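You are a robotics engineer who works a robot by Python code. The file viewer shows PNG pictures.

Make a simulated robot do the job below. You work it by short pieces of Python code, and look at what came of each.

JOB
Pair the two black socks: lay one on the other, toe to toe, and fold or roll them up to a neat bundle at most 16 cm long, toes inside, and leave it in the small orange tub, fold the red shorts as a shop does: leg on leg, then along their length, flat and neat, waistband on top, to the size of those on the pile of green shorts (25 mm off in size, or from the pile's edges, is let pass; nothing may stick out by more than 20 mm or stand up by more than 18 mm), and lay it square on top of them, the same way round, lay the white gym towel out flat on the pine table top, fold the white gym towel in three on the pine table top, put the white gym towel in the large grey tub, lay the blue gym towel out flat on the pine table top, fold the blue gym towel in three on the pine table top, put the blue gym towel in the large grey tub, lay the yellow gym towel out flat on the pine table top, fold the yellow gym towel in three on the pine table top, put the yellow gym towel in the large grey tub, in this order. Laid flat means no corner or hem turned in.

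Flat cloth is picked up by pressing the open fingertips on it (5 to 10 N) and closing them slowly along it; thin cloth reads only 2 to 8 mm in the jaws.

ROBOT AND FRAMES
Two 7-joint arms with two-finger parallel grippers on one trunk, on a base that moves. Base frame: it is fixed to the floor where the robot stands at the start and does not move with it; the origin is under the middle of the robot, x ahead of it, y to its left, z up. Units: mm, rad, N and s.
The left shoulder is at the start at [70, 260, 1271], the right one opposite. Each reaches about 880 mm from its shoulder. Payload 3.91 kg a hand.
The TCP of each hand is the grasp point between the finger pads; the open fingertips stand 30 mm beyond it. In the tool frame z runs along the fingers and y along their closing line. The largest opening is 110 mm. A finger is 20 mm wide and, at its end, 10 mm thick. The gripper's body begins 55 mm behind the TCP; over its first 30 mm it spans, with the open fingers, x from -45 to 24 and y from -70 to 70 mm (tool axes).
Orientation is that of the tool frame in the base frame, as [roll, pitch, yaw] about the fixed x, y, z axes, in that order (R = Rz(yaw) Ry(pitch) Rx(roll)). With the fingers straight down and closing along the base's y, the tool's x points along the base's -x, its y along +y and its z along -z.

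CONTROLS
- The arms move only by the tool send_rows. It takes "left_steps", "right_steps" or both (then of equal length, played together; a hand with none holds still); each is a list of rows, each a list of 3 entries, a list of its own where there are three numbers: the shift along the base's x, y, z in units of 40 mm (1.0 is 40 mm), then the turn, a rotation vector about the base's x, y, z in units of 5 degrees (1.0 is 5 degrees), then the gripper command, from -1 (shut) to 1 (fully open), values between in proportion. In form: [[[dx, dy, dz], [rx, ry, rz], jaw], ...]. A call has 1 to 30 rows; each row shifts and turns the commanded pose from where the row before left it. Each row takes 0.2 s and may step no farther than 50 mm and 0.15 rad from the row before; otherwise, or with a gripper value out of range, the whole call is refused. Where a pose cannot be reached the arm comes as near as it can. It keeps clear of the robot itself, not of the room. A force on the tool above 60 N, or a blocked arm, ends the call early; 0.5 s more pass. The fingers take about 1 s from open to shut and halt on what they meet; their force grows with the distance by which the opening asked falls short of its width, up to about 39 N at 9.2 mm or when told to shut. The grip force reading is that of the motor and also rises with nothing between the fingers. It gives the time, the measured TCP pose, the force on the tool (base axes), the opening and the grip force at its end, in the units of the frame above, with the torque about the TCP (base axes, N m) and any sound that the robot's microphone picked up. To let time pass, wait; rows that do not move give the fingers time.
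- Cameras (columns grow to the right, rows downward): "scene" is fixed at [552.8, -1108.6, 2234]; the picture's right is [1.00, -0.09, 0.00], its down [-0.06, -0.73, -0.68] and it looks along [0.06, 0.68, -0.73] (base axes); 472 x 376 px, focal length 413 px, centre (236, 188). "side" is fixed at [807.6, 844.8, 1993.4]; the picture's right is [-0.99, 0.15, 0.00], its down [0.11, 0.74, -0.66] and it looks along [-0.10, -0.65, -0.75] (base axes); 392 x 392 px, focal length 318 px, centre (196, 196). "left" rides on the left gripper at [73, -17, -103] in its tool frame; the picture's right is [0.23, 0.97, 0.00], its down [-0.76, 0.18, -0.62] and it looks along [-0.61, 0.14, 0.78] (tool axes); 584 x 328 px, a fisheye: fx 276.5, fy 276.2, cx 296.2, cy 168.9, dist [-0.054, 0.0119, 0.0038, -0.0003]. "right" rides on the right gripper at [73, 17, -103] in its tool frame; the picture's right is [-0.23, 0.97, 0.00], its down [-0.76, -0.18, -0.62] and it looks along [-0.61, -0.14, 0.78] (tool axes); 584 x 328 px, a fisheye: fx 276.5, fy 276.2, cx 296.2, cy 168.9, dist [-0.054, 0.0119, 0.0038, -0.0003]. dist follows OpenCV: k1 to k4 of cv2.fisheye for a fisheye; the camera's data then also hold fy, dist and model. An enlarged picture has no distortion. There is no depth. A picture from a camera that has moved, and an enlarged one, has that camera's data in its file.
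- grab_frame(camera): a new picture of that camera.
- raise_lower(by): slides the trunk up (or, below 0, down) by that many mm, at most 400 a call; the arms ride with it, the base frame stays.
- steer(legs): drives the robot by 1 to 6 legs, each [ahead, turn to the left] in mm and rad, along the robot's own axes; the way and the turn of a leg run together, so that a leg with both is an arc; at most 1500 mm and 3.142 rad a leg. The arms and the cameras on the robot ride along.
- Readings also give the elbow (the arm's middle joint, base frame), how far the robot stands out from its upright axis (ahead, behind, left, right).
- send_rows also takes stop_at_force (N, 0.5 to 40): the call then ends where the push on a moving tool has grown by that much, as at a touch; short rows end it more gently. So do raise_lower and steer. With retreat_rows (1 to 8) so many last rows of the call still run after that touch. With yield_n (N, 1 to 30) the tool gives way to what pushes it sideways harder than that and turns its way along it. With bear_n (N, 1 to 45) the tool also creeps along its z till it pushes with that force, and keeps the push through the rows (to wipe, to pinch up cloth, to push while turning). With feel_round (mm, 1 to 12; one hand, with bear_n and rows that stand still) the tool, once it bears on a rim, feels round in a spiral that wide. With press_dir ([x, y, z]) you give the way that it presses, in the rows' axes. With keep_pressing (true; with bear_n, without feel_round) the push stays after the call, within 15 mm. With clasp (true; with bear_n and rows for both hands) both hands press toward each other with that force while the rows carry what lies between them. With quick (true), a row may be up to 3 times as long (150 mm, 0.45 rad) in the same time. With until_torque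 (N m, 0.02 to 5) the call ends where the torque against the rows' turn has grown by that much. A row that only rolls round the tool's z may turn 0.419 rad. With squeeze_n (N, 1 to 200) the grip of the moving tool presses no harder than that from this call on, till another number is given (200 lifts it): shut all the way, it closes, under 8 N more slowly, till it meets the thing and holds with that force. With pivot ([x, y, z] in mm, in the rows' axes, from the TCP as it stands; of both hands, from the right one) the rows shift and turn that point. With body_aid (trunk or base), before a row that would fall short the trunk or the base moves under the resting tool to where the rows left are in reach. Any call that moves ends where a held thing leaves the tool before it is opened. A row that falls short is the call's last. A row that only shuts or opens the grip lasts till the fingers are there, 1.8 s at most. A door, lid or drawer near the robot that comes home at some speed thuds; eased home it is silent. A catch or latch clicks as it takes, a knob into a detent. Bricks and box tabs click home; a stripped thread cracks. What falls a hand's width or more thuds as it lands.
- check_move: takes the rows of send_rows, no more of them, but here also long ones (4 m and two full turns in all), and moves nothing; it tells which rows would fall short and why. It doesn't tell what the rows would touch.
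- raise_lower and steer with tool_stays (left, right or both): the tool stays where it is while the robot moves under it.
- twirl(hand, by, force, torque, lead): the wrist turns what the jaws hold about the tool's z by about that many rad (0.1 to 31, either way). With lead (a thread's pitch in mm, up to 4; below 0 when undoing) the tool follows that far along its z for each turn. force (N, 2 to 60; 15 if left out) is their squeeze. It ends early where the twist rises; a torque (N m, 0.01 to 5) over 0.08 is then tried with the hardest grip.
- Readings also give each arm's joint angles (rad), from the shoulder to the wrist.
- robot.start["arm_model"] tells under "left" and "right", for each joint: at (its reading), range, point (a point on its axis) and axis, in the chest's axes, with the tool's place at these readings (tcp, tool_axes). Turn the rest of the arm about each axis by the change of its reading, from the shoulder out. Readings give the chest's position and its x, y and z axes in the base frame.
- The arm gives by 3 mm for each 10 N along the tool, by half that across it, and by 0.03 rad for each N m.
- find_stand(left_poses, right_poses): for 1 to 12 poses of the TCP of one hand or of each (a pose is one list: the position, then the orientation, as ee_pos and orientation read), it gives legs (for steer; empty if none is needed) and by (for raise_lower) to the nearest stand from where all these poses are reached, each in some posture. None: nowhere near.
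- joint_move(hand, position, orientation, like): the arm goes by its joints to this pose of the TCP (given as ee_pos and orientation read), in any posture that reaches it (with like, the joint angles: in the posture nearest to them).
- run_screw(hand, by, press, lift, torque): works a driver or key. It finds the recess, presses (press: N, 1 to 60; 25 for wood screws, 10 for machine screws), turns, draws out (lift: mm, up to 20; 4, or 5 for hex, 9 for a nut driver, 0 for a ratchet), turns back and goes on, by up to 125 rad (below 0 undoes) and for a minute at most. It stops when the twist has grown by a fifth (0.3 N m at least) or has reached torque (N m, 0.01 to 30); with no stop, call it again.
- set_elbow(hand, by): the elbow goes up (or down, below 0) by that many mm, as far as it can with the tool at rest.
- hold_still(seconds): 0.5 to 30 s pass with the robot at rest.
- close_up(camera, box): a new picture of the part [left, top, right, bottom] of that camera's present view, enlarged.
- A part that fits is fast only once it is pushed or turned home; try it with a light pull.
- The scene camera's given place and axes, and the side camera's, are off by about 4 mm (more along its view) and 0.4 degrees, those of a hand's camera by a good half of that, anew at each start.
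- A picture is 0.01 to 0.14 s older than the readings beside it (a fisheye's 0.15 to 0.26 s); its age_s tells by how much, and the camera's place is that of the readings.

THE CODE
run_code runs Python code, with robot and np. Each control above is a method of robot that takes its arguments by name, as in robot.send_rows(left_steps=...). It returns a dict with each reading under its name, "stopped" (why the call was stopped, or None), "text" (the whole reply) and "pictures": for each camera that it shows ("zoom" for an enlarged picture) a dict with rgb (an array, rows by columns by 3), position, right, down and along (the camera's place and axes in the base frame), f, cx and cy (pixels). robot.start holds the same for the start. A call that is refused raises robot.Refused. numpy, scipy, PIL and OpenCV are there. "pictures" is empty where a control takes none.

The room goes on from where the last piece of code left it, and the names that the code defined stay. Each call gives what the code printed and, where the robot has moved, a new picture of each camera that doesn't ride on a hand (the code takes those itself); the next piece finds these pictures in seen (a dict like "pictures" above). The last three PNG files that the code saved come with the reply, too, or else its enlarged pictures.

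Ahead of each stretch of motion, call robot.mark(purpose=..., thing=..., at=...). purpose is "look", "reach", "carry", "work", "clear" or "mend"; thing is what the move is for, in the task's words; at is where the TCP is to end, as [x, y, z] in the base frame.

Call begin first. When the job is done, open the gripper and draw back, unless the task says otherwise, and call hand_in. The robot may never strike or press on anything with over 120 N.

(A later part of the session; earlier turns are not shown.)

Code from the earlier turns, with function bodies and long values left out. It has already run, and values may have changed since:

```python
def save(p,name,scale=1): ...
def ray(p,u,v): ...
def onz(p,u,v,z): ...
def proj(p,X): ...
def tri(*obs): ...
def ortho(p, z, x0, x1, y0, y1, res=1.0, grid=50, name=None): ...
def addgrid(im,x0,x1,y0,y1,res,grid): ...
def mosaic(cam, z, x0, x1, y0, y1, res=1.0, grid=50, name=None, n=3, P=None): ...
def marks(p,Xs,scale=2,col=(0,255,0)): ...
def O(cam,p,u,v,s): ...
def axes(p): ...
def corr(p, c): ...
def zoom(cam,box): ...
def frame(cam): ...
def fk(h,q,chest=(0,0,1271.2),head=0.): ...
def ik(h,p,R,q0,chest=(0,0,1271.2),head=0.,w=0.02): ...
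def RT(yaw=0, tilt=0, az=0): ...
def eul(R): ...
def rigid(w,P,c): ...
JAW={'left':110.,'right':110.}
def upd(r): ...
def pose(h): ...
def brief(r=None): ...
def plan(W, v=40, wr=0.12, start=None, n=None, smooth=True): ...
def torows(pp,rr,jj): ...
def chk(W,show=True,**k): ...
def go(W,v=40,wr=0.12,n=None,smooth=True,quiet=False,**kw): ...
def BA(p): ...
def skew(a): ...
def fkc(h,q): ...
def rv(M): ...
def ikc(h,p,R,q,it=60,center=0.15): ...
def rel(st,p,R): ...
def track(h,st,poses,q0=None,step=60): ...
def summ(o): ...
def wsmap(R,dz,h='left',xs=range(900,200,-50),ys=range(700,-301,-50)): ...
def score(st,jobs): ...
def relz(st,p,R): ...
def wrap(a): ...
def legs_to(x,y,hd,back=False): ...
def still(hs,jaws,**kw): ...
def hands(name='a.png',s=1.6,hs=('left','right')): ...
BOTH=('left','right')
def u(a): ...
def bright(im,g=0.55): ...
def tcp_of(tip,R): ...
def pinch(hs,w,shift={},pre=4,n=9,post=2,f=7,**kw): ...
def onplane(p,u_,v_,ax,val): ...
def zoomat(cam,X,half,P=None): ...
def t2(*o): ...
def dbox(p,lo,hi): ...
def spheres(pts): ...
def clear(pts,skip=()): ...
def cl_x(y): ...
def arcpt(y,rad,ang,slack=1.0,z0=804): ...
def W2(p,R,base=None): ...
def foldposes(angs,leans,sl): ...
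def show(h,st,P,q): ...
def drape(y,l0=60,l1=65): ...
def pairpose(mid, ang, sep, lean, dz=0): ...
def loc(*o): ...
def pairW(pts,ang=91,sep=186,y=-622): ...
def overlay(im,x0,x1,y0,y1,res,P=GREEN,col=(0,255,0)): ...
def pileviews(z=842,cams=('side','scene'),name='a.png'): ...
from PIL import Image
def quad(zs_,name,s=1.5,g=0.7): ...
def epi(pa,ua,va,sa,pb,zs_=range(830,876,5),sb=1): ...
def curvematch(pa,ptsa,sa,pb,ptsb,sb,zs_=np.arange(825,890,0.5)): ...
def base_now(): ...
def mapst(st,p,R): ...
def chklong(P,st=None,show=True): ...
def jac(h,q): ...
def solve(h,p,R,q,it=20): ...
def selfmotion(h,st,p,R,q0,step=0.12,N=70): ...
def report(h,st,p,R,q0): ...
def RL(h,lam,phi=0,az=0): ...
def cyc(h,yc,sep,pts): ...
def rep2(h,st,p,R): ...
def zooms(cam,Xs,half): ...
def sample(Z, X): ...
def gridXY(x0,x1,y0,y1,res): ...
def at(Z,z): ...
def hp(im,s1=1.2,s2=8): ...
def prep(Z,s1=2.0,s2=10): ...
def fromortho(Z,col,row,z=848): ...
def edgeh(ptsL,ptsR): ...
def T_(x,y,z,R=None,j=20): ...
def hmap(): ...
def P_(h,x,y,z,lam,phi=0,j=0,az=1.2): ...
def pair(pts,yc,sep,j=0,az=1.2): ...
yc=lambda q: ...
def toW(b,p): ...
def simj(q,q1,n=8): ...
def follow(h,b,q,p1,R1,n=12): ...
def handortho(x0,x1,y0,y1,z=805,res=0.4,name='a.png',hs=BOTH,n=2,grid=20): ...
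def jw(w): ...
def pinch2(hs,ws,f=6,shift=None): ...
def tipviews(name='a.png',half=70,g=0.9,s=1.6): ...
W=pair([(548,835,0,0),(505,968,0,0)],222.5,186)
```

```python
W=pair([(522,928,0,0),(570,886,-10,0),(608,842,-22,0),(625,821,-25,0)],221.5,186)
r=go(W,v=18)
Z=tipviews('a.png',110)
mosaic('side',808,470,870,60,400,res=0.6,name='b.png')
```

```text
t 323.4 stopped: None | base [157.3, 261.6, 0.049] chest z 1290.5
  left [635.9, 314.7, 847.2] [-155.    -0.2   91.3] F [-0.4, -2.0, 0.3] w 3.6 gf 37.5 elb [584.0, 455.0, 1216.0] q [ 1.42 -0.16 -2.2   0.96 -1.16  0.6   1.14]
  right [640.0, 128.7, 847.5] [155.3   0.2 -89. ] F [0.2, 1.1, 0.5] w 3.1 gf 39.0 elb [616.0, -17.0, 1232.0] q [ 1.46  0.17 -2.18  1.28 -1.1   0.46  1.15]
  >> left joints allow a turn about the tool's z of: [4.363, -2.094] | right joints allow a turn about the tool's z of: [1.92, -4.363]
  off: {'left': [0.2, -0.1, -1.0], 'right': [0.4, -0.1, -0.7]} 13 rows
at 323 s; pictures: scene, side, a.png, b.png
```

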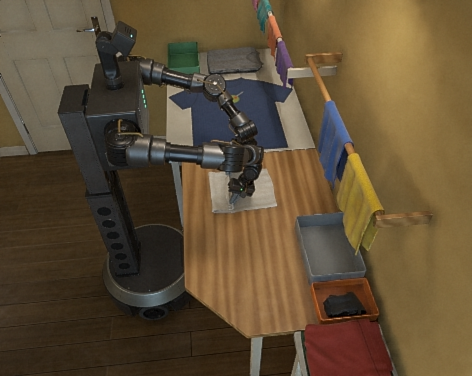

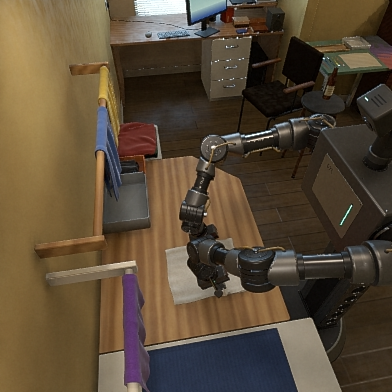

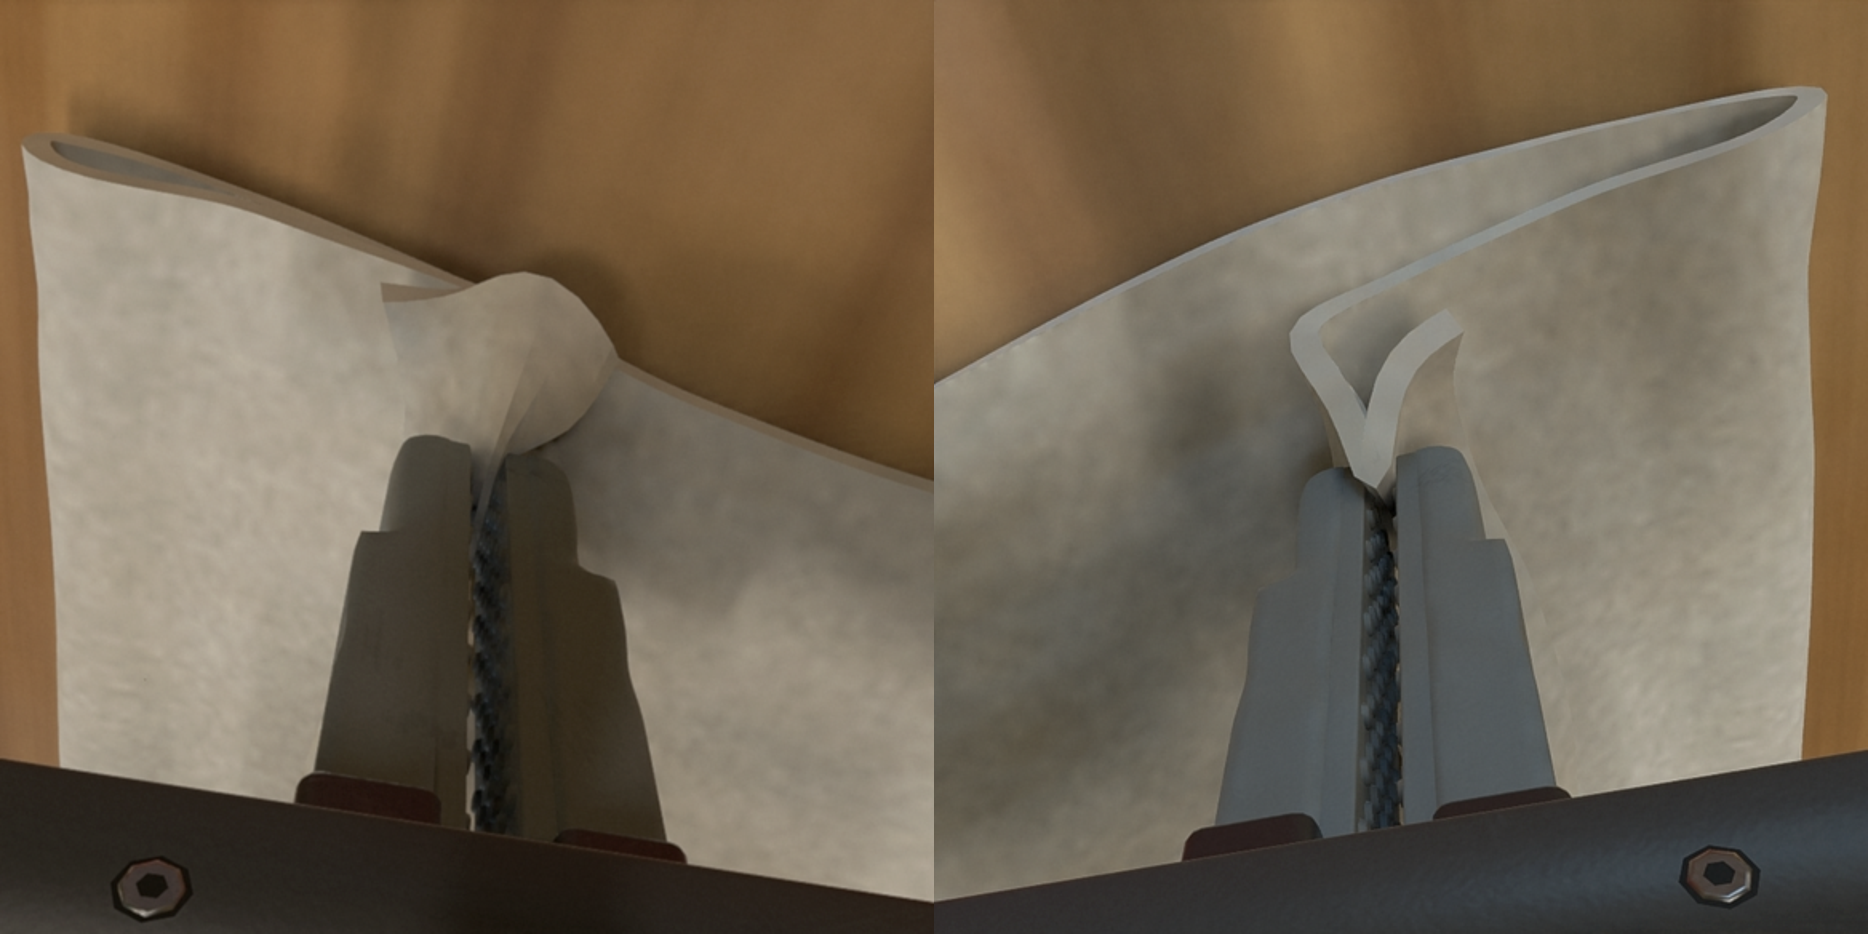

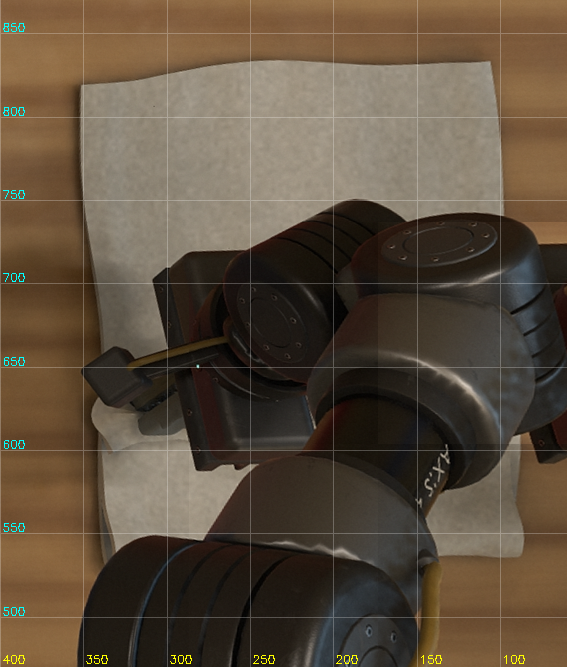

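```python
r=still(BOTH,[20])
W=pair([(680,820,-25,0,20),(720,845,-15,0,26)],221.5,186)
r=go(W,v=14)
hands('a.png',1.6)
```

```text
t 324.2 stopped: None | base [157.3, 261.6, 0.049] chest z 1290.4
  left [635.9, 314.6, 847.3] [-155.1   -0.2   91.3] F [-0.5, -0.9, 0.2] w 19.8 gf 0.1 elb [584.0, 455.0, 1216.0] q [ 1.42 -0.16 -2.2   0.97 -1.16  0.6   1.14]
  right [640.1, 128.8, 847.6] [155.3  -0.3 -89. ] F [0.2, -0.2, 0.0] w 20.0 gf 0.0 elb [616.0, -15.0, 1232.0] q [ 1.46  0.16 -2.18  1.28 -1.11  0.46  1.15]
  >> left joints allow a turn about the tool's z of: [4.363, -2.094] | right joints allow a turn about the tool's z of: [1.92, -4.363]
t 325.6 stopped: None | base [157.3, 261.6, 0.049] chest z 1292.4
  left [683.2, 314.9, 847.2] [-155.1   -0.2   91.3] F [-0.4, -1.1, 0.0] w 19.8 gf 0.0 elb [562.0, 395.0, 1196.0] q [ 1.37 -0.35 -2.56  0.55 -1.08  1.    1.02]
  right [694.7, 128.3, 847.5] [154.8   0.2 -89. ] F [0.4, -0.1, -0.1] w 20.0 gf 0.0 elb [613.0, 35.0, 1219.0] q [ 1.43  0.02 -2.29  0.88 -1.17  0.68  0.91]
  >> left hand out of reach, approached as far as the arm can: row 4 (row 4: joint 3 at its end (1 is at the shoulder); short by 7.0 mm and 0.0 rad) | left joints allow a turn about the tool's z of: [4.014, -2.094] | right joints allow a turn about the tool's z of: [2.269, -4.189]
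  off: {'left': [-42.6, 0.2, -26.8], 'right': [-35.0, -0.4, -26.5]} 8 rows
at 326 s; pictures: scene, side, a.png
```

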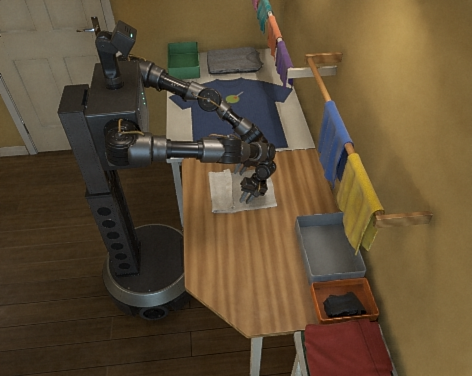

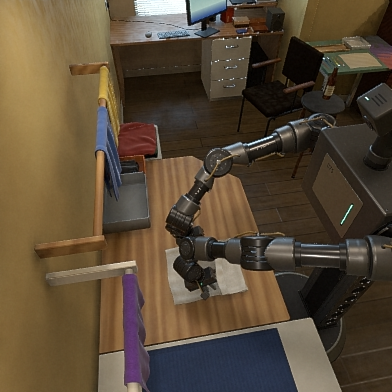

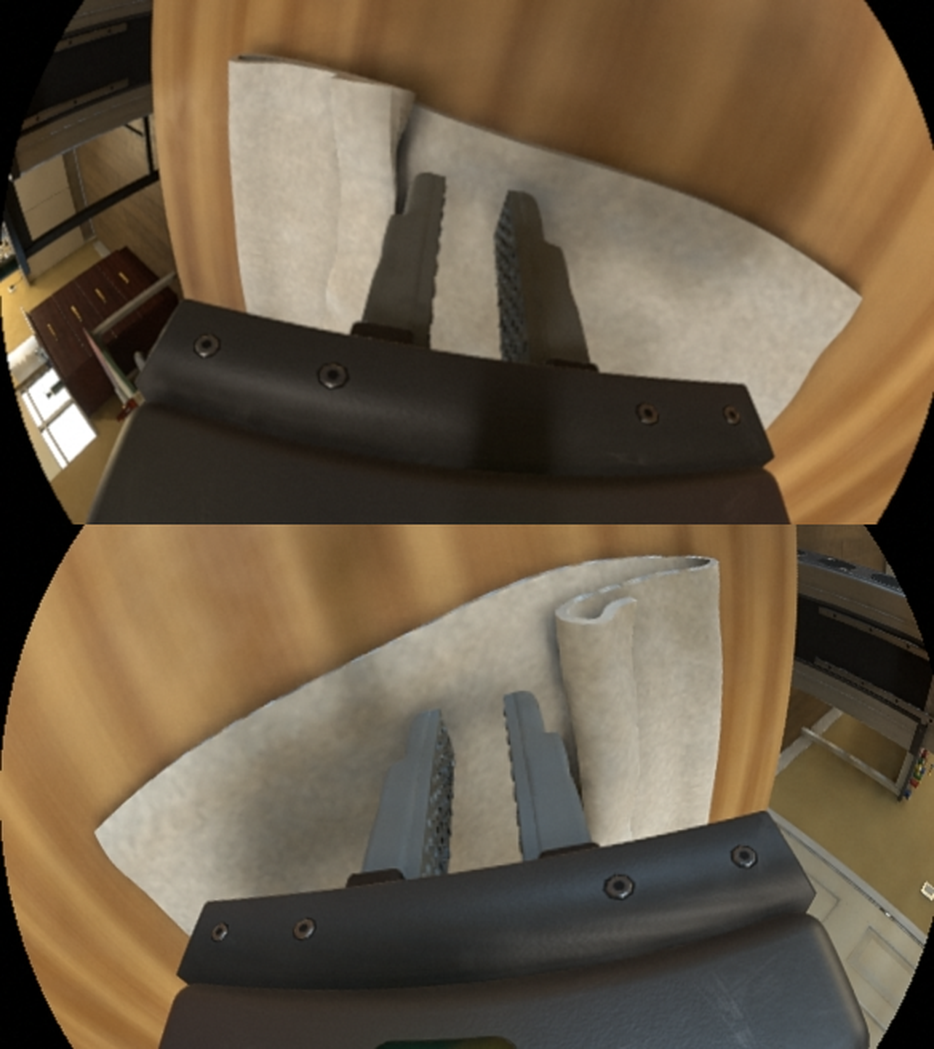

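```python
zl=zoomat('left',np.array([610,320,812.]),75); zr=zoomat('right',np.array([610,120,812.]),75)
print(quad([zl,zr],'a.png',1.6,g=1.0))
handortho(510,710,{'left':200,'right':70},{'left':370,'right':240},z=815,res=0.3,name='b.png')
```

```text
[0, 934]
at 326 s; pictures: a.png, b.png
```

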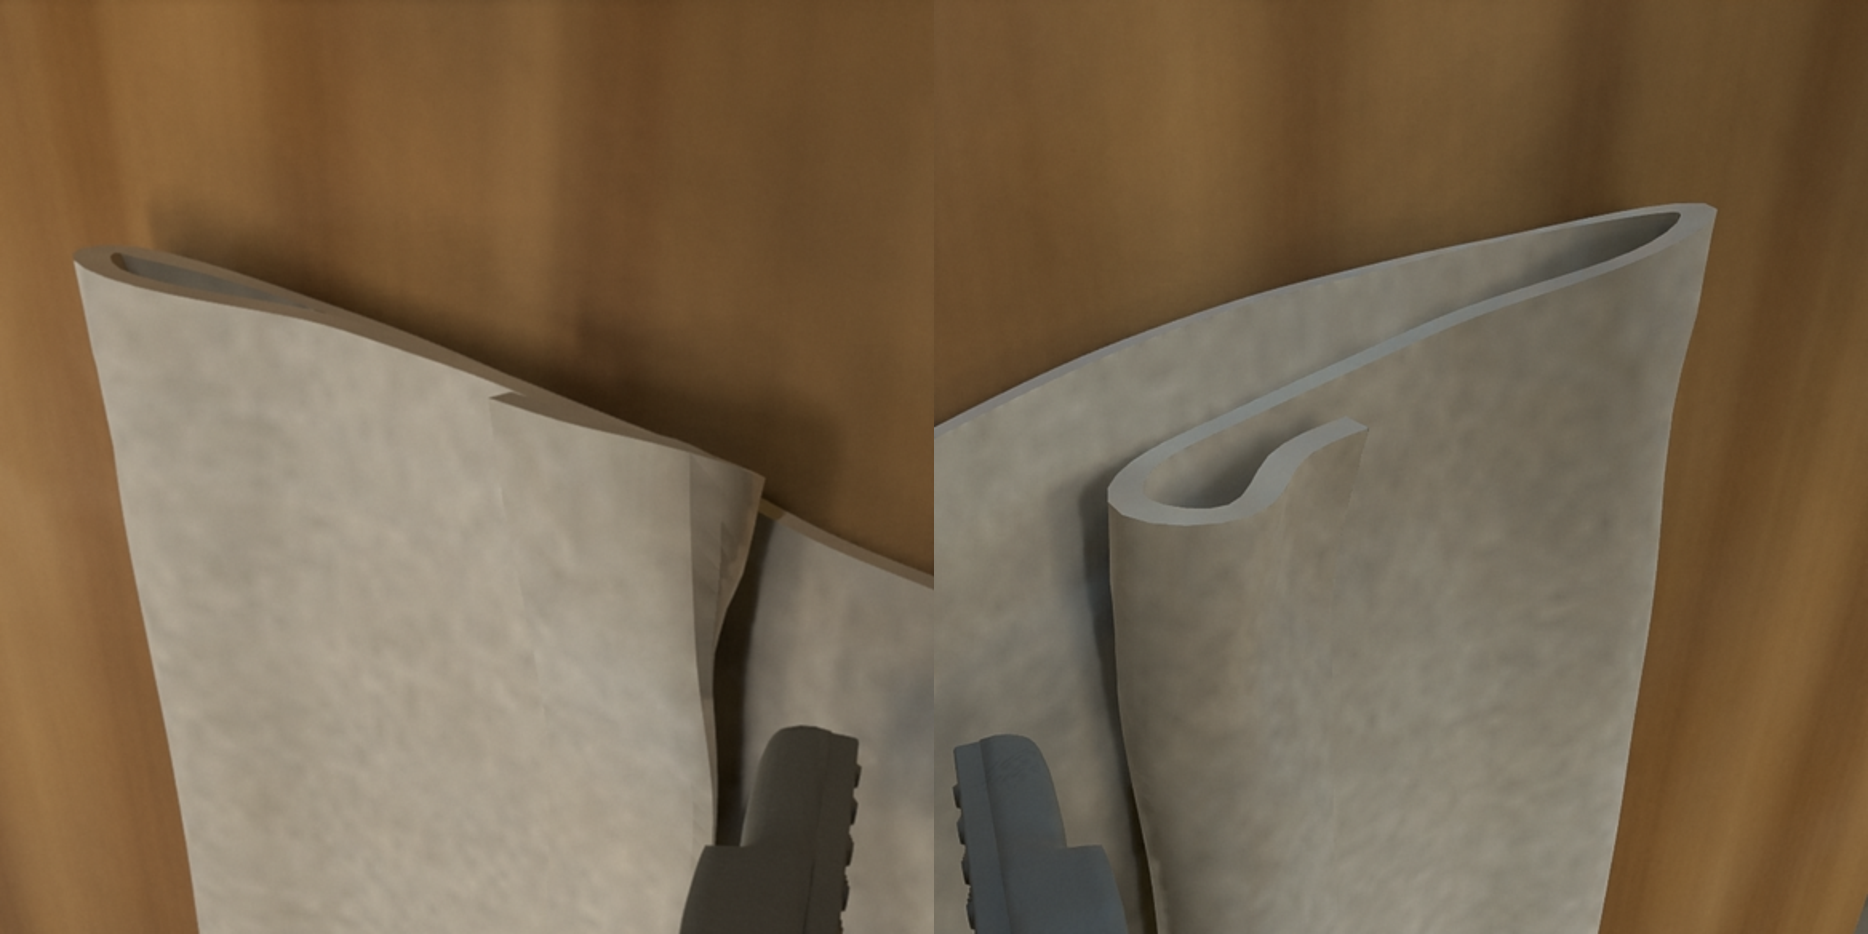

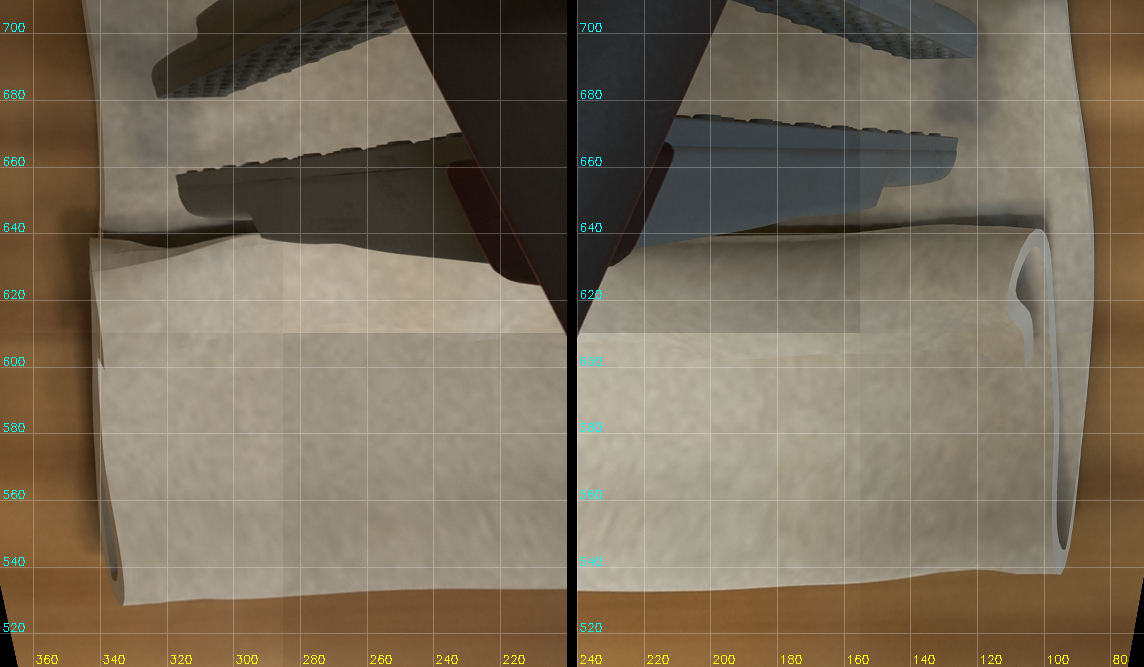

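```python
robot.mark(purpose='mend',thing='white gym towel (open the turned-back hem)',at=[727,305,841])
W=pair([(668,842,-15,0,40),(622,840,0,0,70),(622,811.5,0,0,70)],222,170)
W3=pair([(728,811.5,0,0,70)],222,170)
t=chklong({h:W[h]+W3[h] for h in BOTH})
if 'every' in t:
    r=go(W,v=16)
    r=go(pair([(665,811.5,0,0,70)],222,170),v=8)
    hands('a.png',1.6)
```

```text
every row is in reach
t 327.9 stopped: None | base [157.3, 261.6, 0.049] chest z 1291.0
  left [620.4, 307.0, 841.5] [-179.7    0.2   91.2] F [0.4, -0.2, 0.1] w 69.7 gf 0.1 elb [591.0, 511.0, 1219.0] q [ 1.42 -0.   -2.05  1.5  -1.08 -0.11  1.48]
  right [623.3, 137.7, 841.1] [179.8  -0.2 -88.6] F [0.2, -0.2, 0.1] w 69.7 gf 0.1 elb [610.0, -63.0, 1225.0] q [ 1.43  0.3  -2.07  1.72 -1.06 -0.21  1.43]
  >> left joints allow a turn about the tool's z of: [4.712, -1.571] | right joints allow a turn about the tool's z of: [1.571, -4.538]
  off: {'left': [0.2, 0.0, 0.0], 'right': [-0.5, 0.7, -0.4]} 8 rows
t 329.7 stopped: None | base [157.3, 261.6, 0.049] chest z 1291.9
  left [663.0, 307.1, 842.1] [179.9   0.3  91.1] F [-0.1, -0.5, 0.1] w 69.7 gf 0.0 elb [590.0, 501.0, 1221.0] q [ 1.42 -0.03 -2.05  1.32 -1.07 -0.03  1.36]
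  right [667.2, 136.7, 842.0] [-179.7    0.2  -89.1] F [0.1, -0.2, 0.1] w 69.7 gf 0.1 elb [612.0, -56.0, 1232.0] q [ 1.45  0.28 -2.08  1.57 -1.02 -0.12  1.32]
  >> left joints allow a turn about the tool's z of: [4.538, -1.92] | right joints allow a turn about the tool's z of: [1.745, -4.538]
  off: {'left': [-0.2, 0.1, 0.6], 'right': [0.4, -0.3, 0.5]} 6 rows
at 330 s; pictures: scene, side, a.png
```

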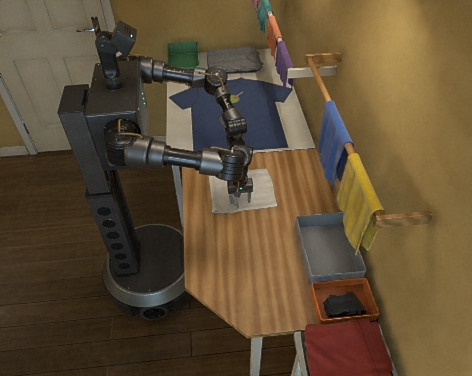

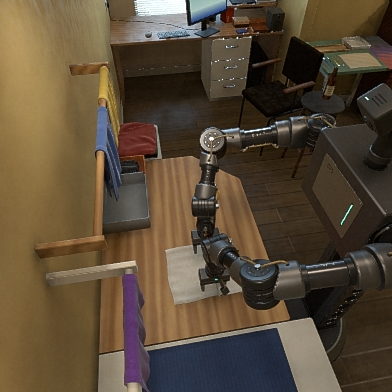

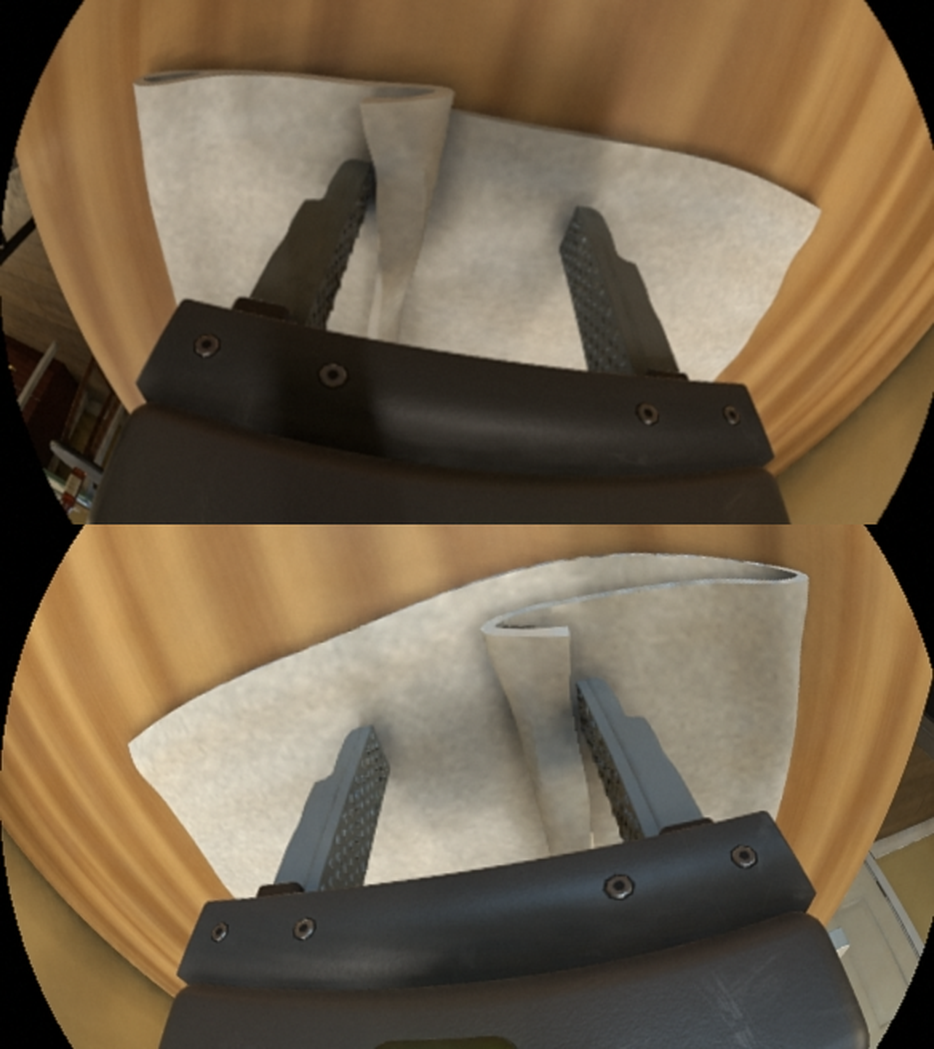

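```python
r=go(pair([(728,811.5,0,0,70)],222,170),v=9,quiet=True)
robot.mark(purpose='reach',thing='white gym towel (far hem)',at=[805,322,835])
W={'left':[P_('left',745,310,835,0,0,60),P_('left',785,320,845,5,0,28)],'right':[P_('right',750,135,835,0,0,60),P_('right',797,130,845,5,0,28)]}
chklong({'left':W['left']+[P_('left',805,322,805,0,0)],'right':W['right']+[P_('right',815,130,805,0,0)]})
r=go(W,v=18)
handortho(510,860,{'left':190,'right':60},{'left':380,'right':250},z=806,res=0.4,name='a.png',n=3)
hands('b.png',1.6)
```

```text
every row is in reach
t 333.3 stopped: None | base [157.3, 261.6, 0.049] chest z 1292.3
  left [782.0, 320.2, 875.9] [ 1.75e+02 -1.00e-01  9.14e+01] F [0.1, -0.2, 0.1] w 28.6 gf 0.0 elb [587.0, 454.0, 1238.0] q [ 1.47 -0.16 -2.17  0.82 -1.02  0.23  1.08]
  right [793.9, 130.4, 875.0] [-1.75e+02  1.00e-01 -8.89e+01] F [0.1, -0.1, 0.2] w 28.3 gf 0.0 elb [618.0, -15.0, 1248.0] q [ 1.49  0.17 -2.09  1.09 -1.01  0.09  1.02]
  >> left joints allow a turn about the tool's z of: [4.363, -4.538] | right joints allow a turn about the tool's z of: [2.269, -4.189]
  off: {'left': [-0.4, 0.3, 1.0], 'right': [-0.5, 0.5, 0.1]} 5 rows
at 333 s; pictures: scene, side, a.png, b.png
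```

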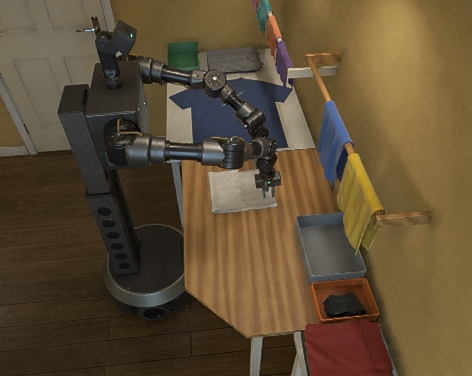

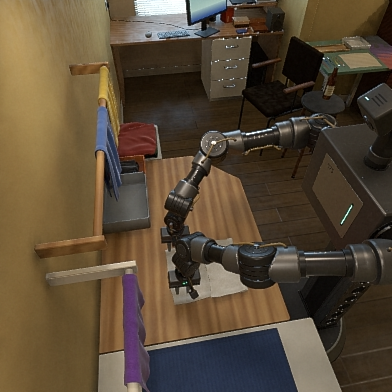

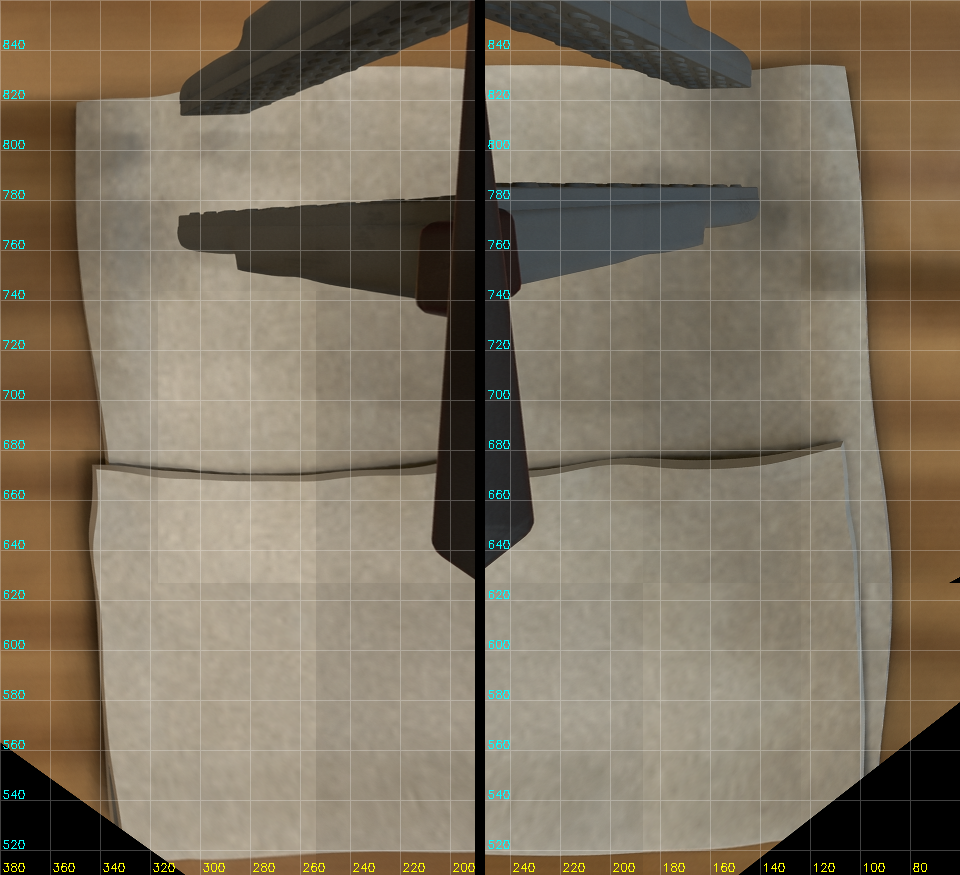

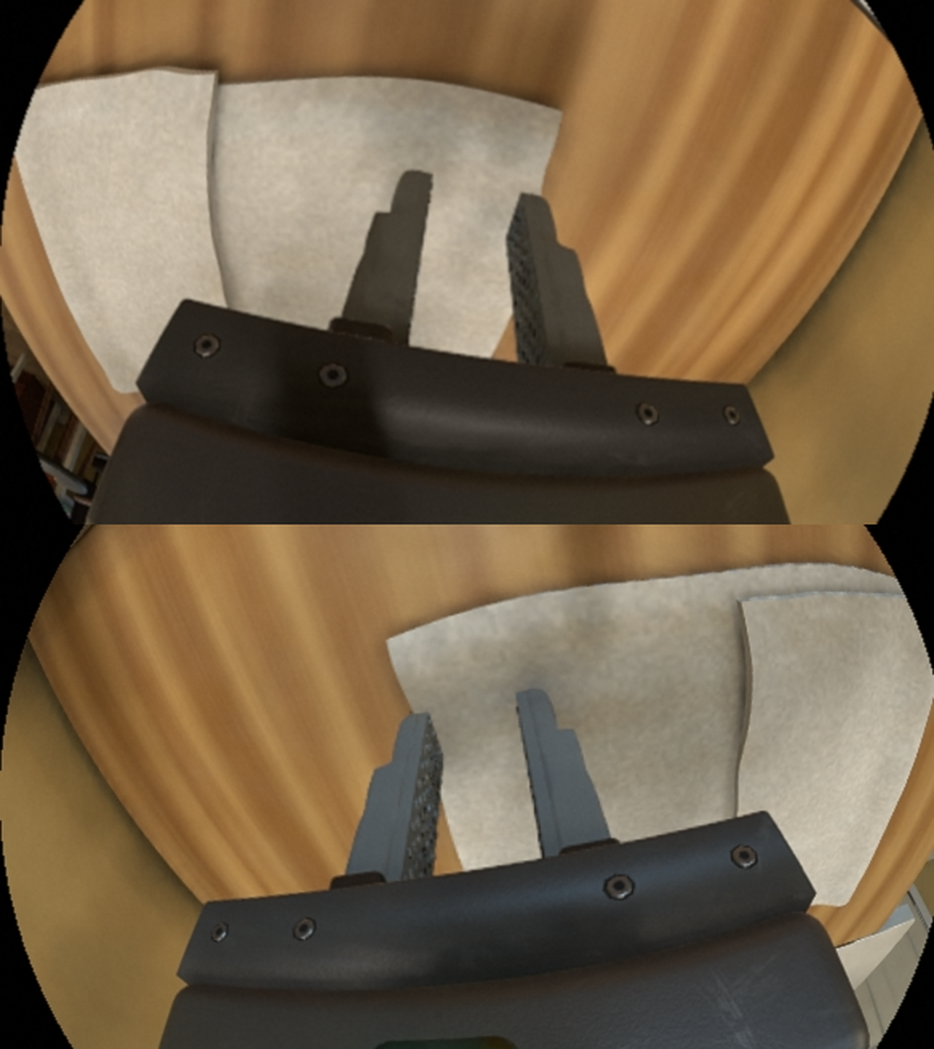

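```python
W={'left':[P_('left',798,322,825,0,0,32),P_('left',799,322,806,0,0,32)],'right':[P_('right',809,132,825,0,0,32),P_('right',810,132,806,0,0,32)]}
r=go(W,v=14)
r=pinch2(BOTH,[32,32,32,25,18,0,0])
Z=tipviews()
```

```text
t 334.3 stopped: None | base [157.3, 261.6, 0.049] chest z 1291.7
  left [797.3, 322.3, 852.2] [-180.     0.4   91.3] F [0.1, -0.2, -0.1] w 32.5 gf 0.0 elb [562.0, 397.0, 1193.0] q [ 1.36 -0.34 -2.54  0.39 -0.9   0.69  1.06]
  right [810.3, 131.9, 845.1] [-1.799e+02 -1.000e-01 -8.870e+01] F [0.0, -0.4, 0.0] w 32.5 gf 0.0 elb [612.0, 39.0, 1214.0] q [ 1.41  0.02 -2.19  0.72 -1.02  0.33  0.87]
  >> left hand out of reach, approached as far as the arm can: row 3 (row 3: joint 3 at its end (1 is at the shoulder); short by 8.0 mm and 0.0 rad) | left joints allow a turn about the tool's z of: [4.014, -1.92] | right joints allow a turn about the tool's z of: [2.793, -4.189]
  off: {'left': [-1.7, 0.3, 16.2], 'right': [0.3, -0.1, 9.1]} 4 rows
t 335.1 stopped: None | base [157.3, 261.6, 0.049] chest z 1291.7
  left [795.8, 322.1, 847.7] [-180.     0.4   91.3] F [0.3, -0.3, 0.1] w 32.5 gf 0.1 elb [561.0, 396.0, 1189.0] q [ 1.35 -0.34 -2.55  0.38 -0.9   0.69  1.06]
  right [810.4, 131.7, 841.0] [-1.798e+02 -1.000e-01 -8.870e+01] F [0.1, -0.1, 0.1] w 32.5 gf 0.0 elb [611.0, 41.0, 1210.0] q [ 1.4   0.01 -2.2   0.7  -1.01  0.34  0.86]
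  >> left hand out of reach, approached as far as the arm can: row 2 (row 2: joint 3 at its end (1 is at the shoulder); short by 0.0 mm and 0.0 rad) | left joints allow a turn about the tool's z of: [4.014, -0.175] | right joints allow a turn about the tool's z of: [2.793, -4.189]
at 335 s; pictures: scene, side, a.png
```

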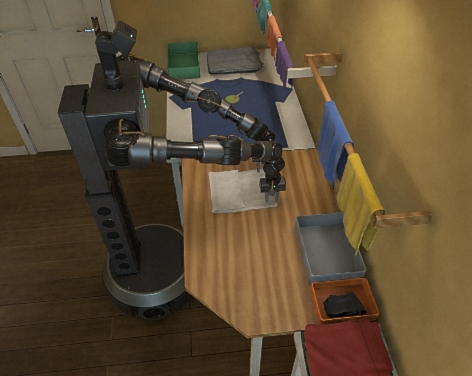

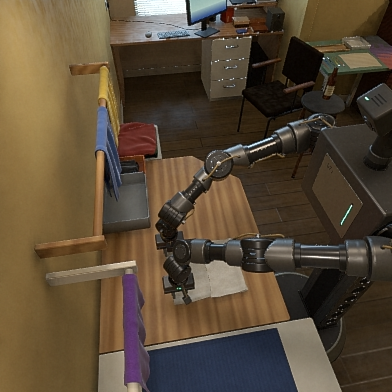

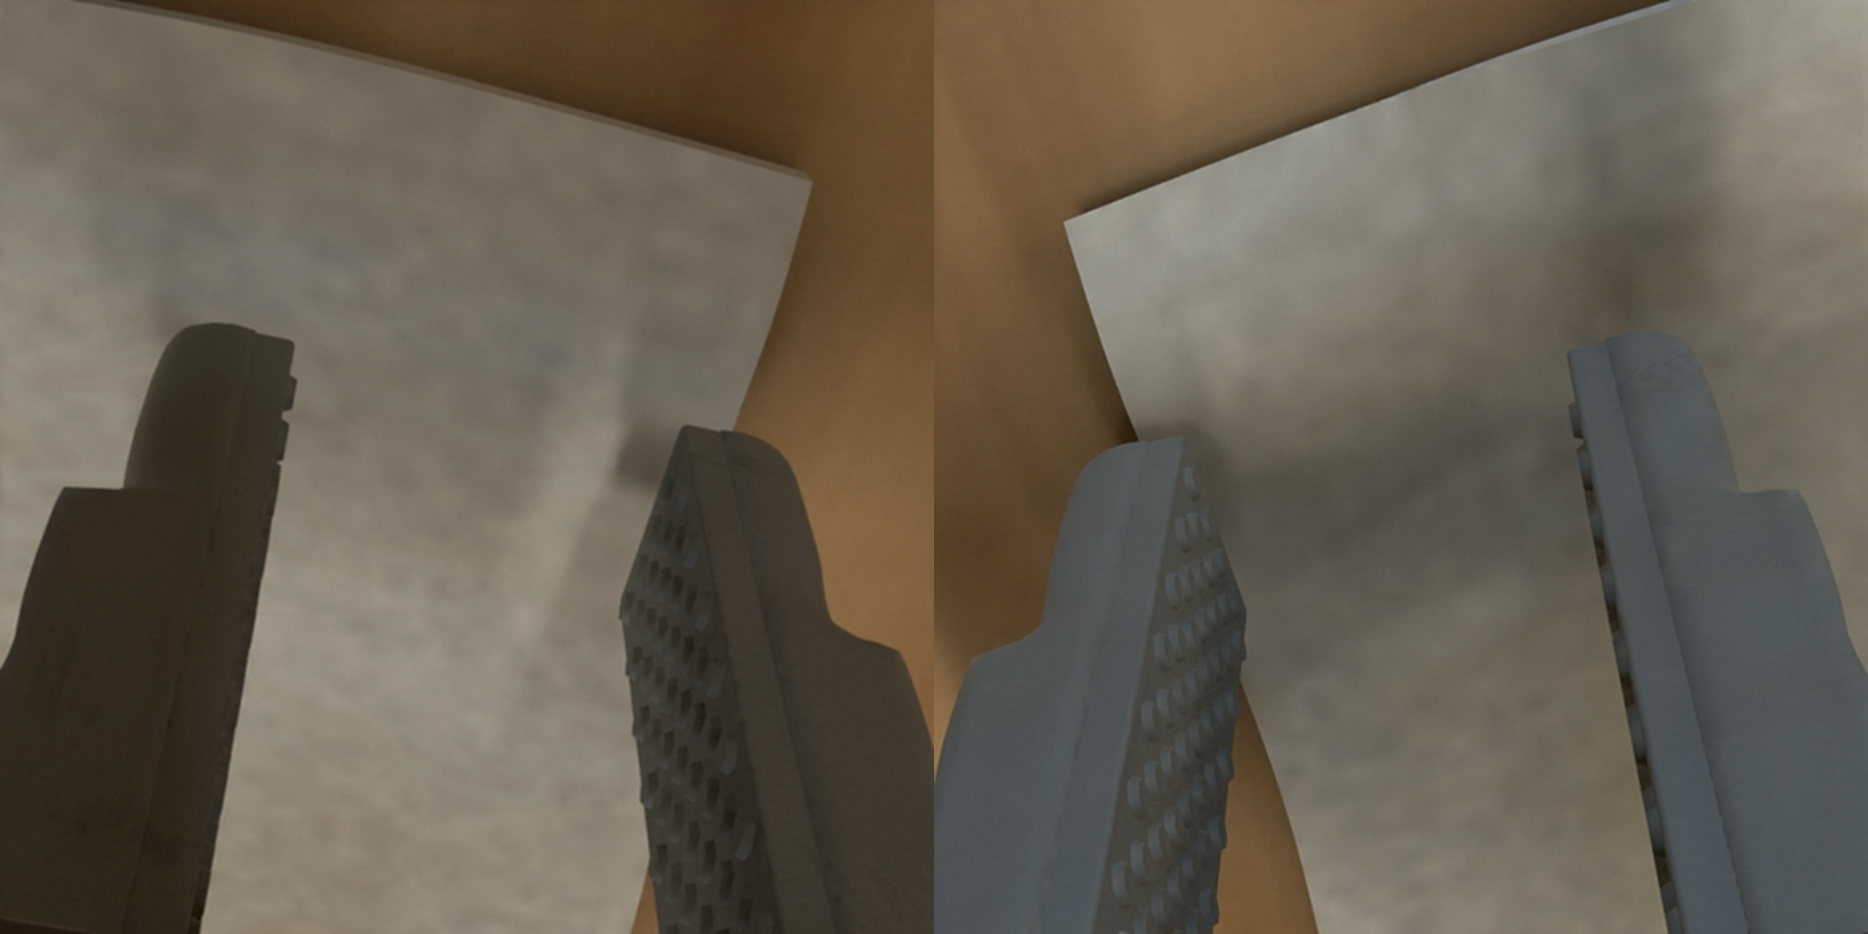

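```python
r=robot.raise_lower(by=-45,tool_stays='both'); upd(r); brief()
W={'left':[P_('left',799,322,806,0,0,32)],'right':[P_('right',810,132,806,0,0,32)]}
r=go(W,v=10)
if abs(pose('left')[0][2]-836)<2.5:
    r=pinch2(BOTH,[32,32,32,25,18,0,0])
    Z=tipviews()
```

```text
t 336.7 stopped: None | base [157.3, 261.6, 0.049] chest z 1249.4
  left [797.2, 322.1, 847.8] [179.9   0.4  91.3] F [0.1, -0.6, 0.0] w 32.5 gf 0.0 elb [575.0, 412.0, 1185.0] q [ 1.45 -0.29 -2.32  0.5  -1.06  0.55  0.96]
  right [810.0, 131.8, 841.2] [-1.798e+02 -1.000e-01 -8.870e+01] F [0.2, -0.1, 0.1] w 32.5 gf 0.1 elb [618.0, 21.0, 1202.0] q [ 1.49  0.07 -2.13  0.84 -1.07  0.3   0.9 ]
t 337.8 stopped: None | base [157.3, 261.6, 0.049] chest z 1249.4
  left [798.7, 321.8, 836.0] [-1.80e+02 -1.00e-01  9.13e+01] F [-0.1, -0.5, 0.3] w 32.5 gf 0.0 elb [567.0, 399.0, 1169.0] q [ 1.41 -0.33 -2.43  0.41 -1.01  0.63  0.97]
  right [810.0, 132.3, 835.4] [-1.799e+02 -1.000e-01 -8.870e+01] F [0.2, -0.1, 0.5] w 32.5 gf 0.0 elb [617.0, 24.0, 1197.0] q [ 1.48  0.06 -2.14  0.83 -1.07  0.3   0.89]
  >> left joints allow a turn about the tool's z of: [4.189, -2.094] | right joints allow a turn about the tool's z of: [2.618, -4.189]
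  off: {'left': [-0.3, -0.2, 0.0], 'right': [0.0, 0.3, -0.6]} 2 rows
t 340.8 stopped: None | base [157.3, 261.6, 0.049] chest z 1249.4
  left [798.6, 321.0, 834.3] [1.8e+02 1.0e-01 9.1e+01] F [-0.8, -1.6, 5.8] w 4.2 gf 24.0 elb [565.0, 396.0, 1165.0] q [ 1.4  -0.34 -2.47  0.39 -0.99  0.67  0.99]
  right [809.5, 132.7, 834.0] [179.9   0.3 -88.7] F [-0.7, 1.4, 6.2] w 3.4 gf 39.2 elb [617.0, 26.0, 1194.0] q [ 1.47  0.06 -2.14  0.8  -1.06  0.31  0.88]
  >> left joints allow a turn about the tool's z of: [4.189, -2.094] | right joints allow a turn about the tool's z of: [2.618, -4.189]
at 341 s; pictures: scene, side, a.png
```

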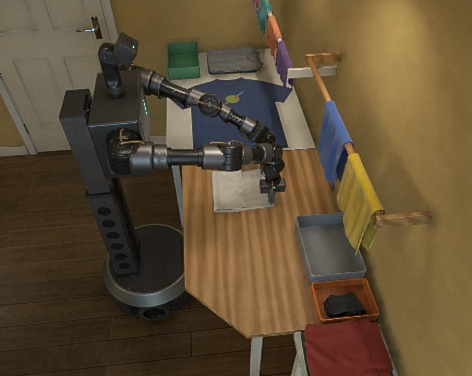

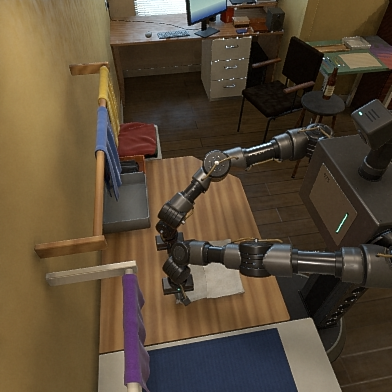

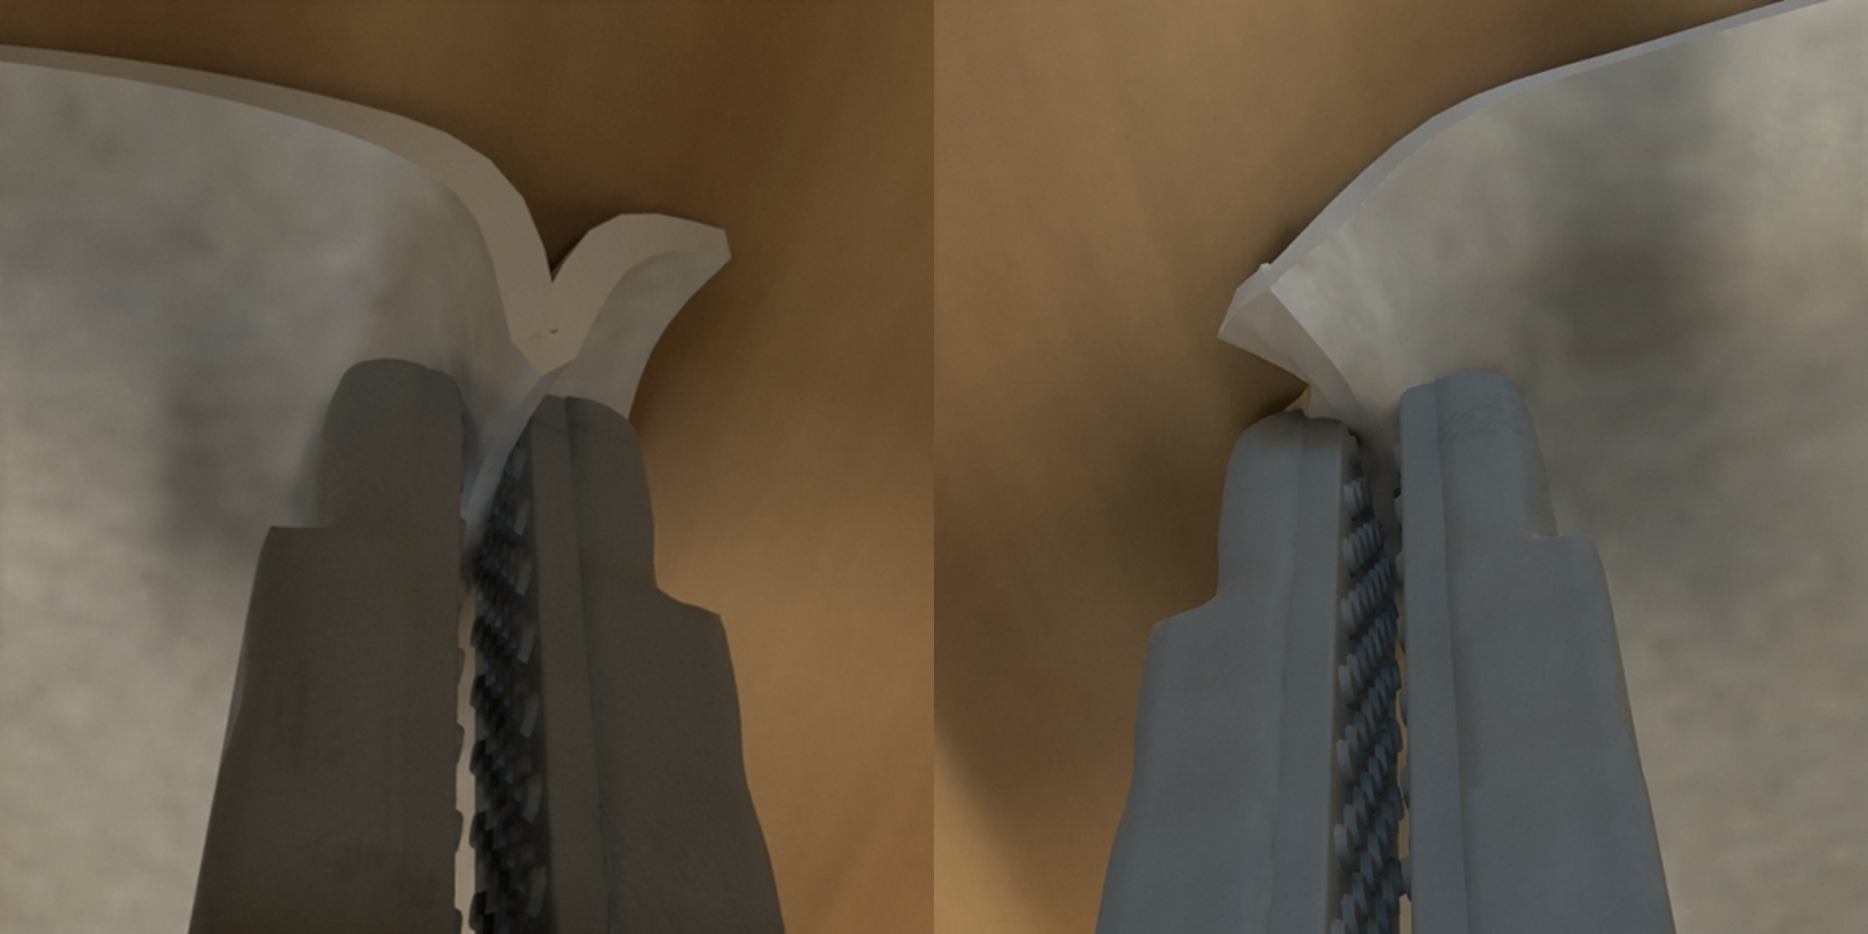

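```python
mosaic('side',809,490,850,60,400,res=0.5,name='a.png',grid=20); mosaic('scene',809,490,850,60,400,res=0.5,name='b.png',grid=20)
```

```text
at 341 s; pictures: a.png, b.png
```

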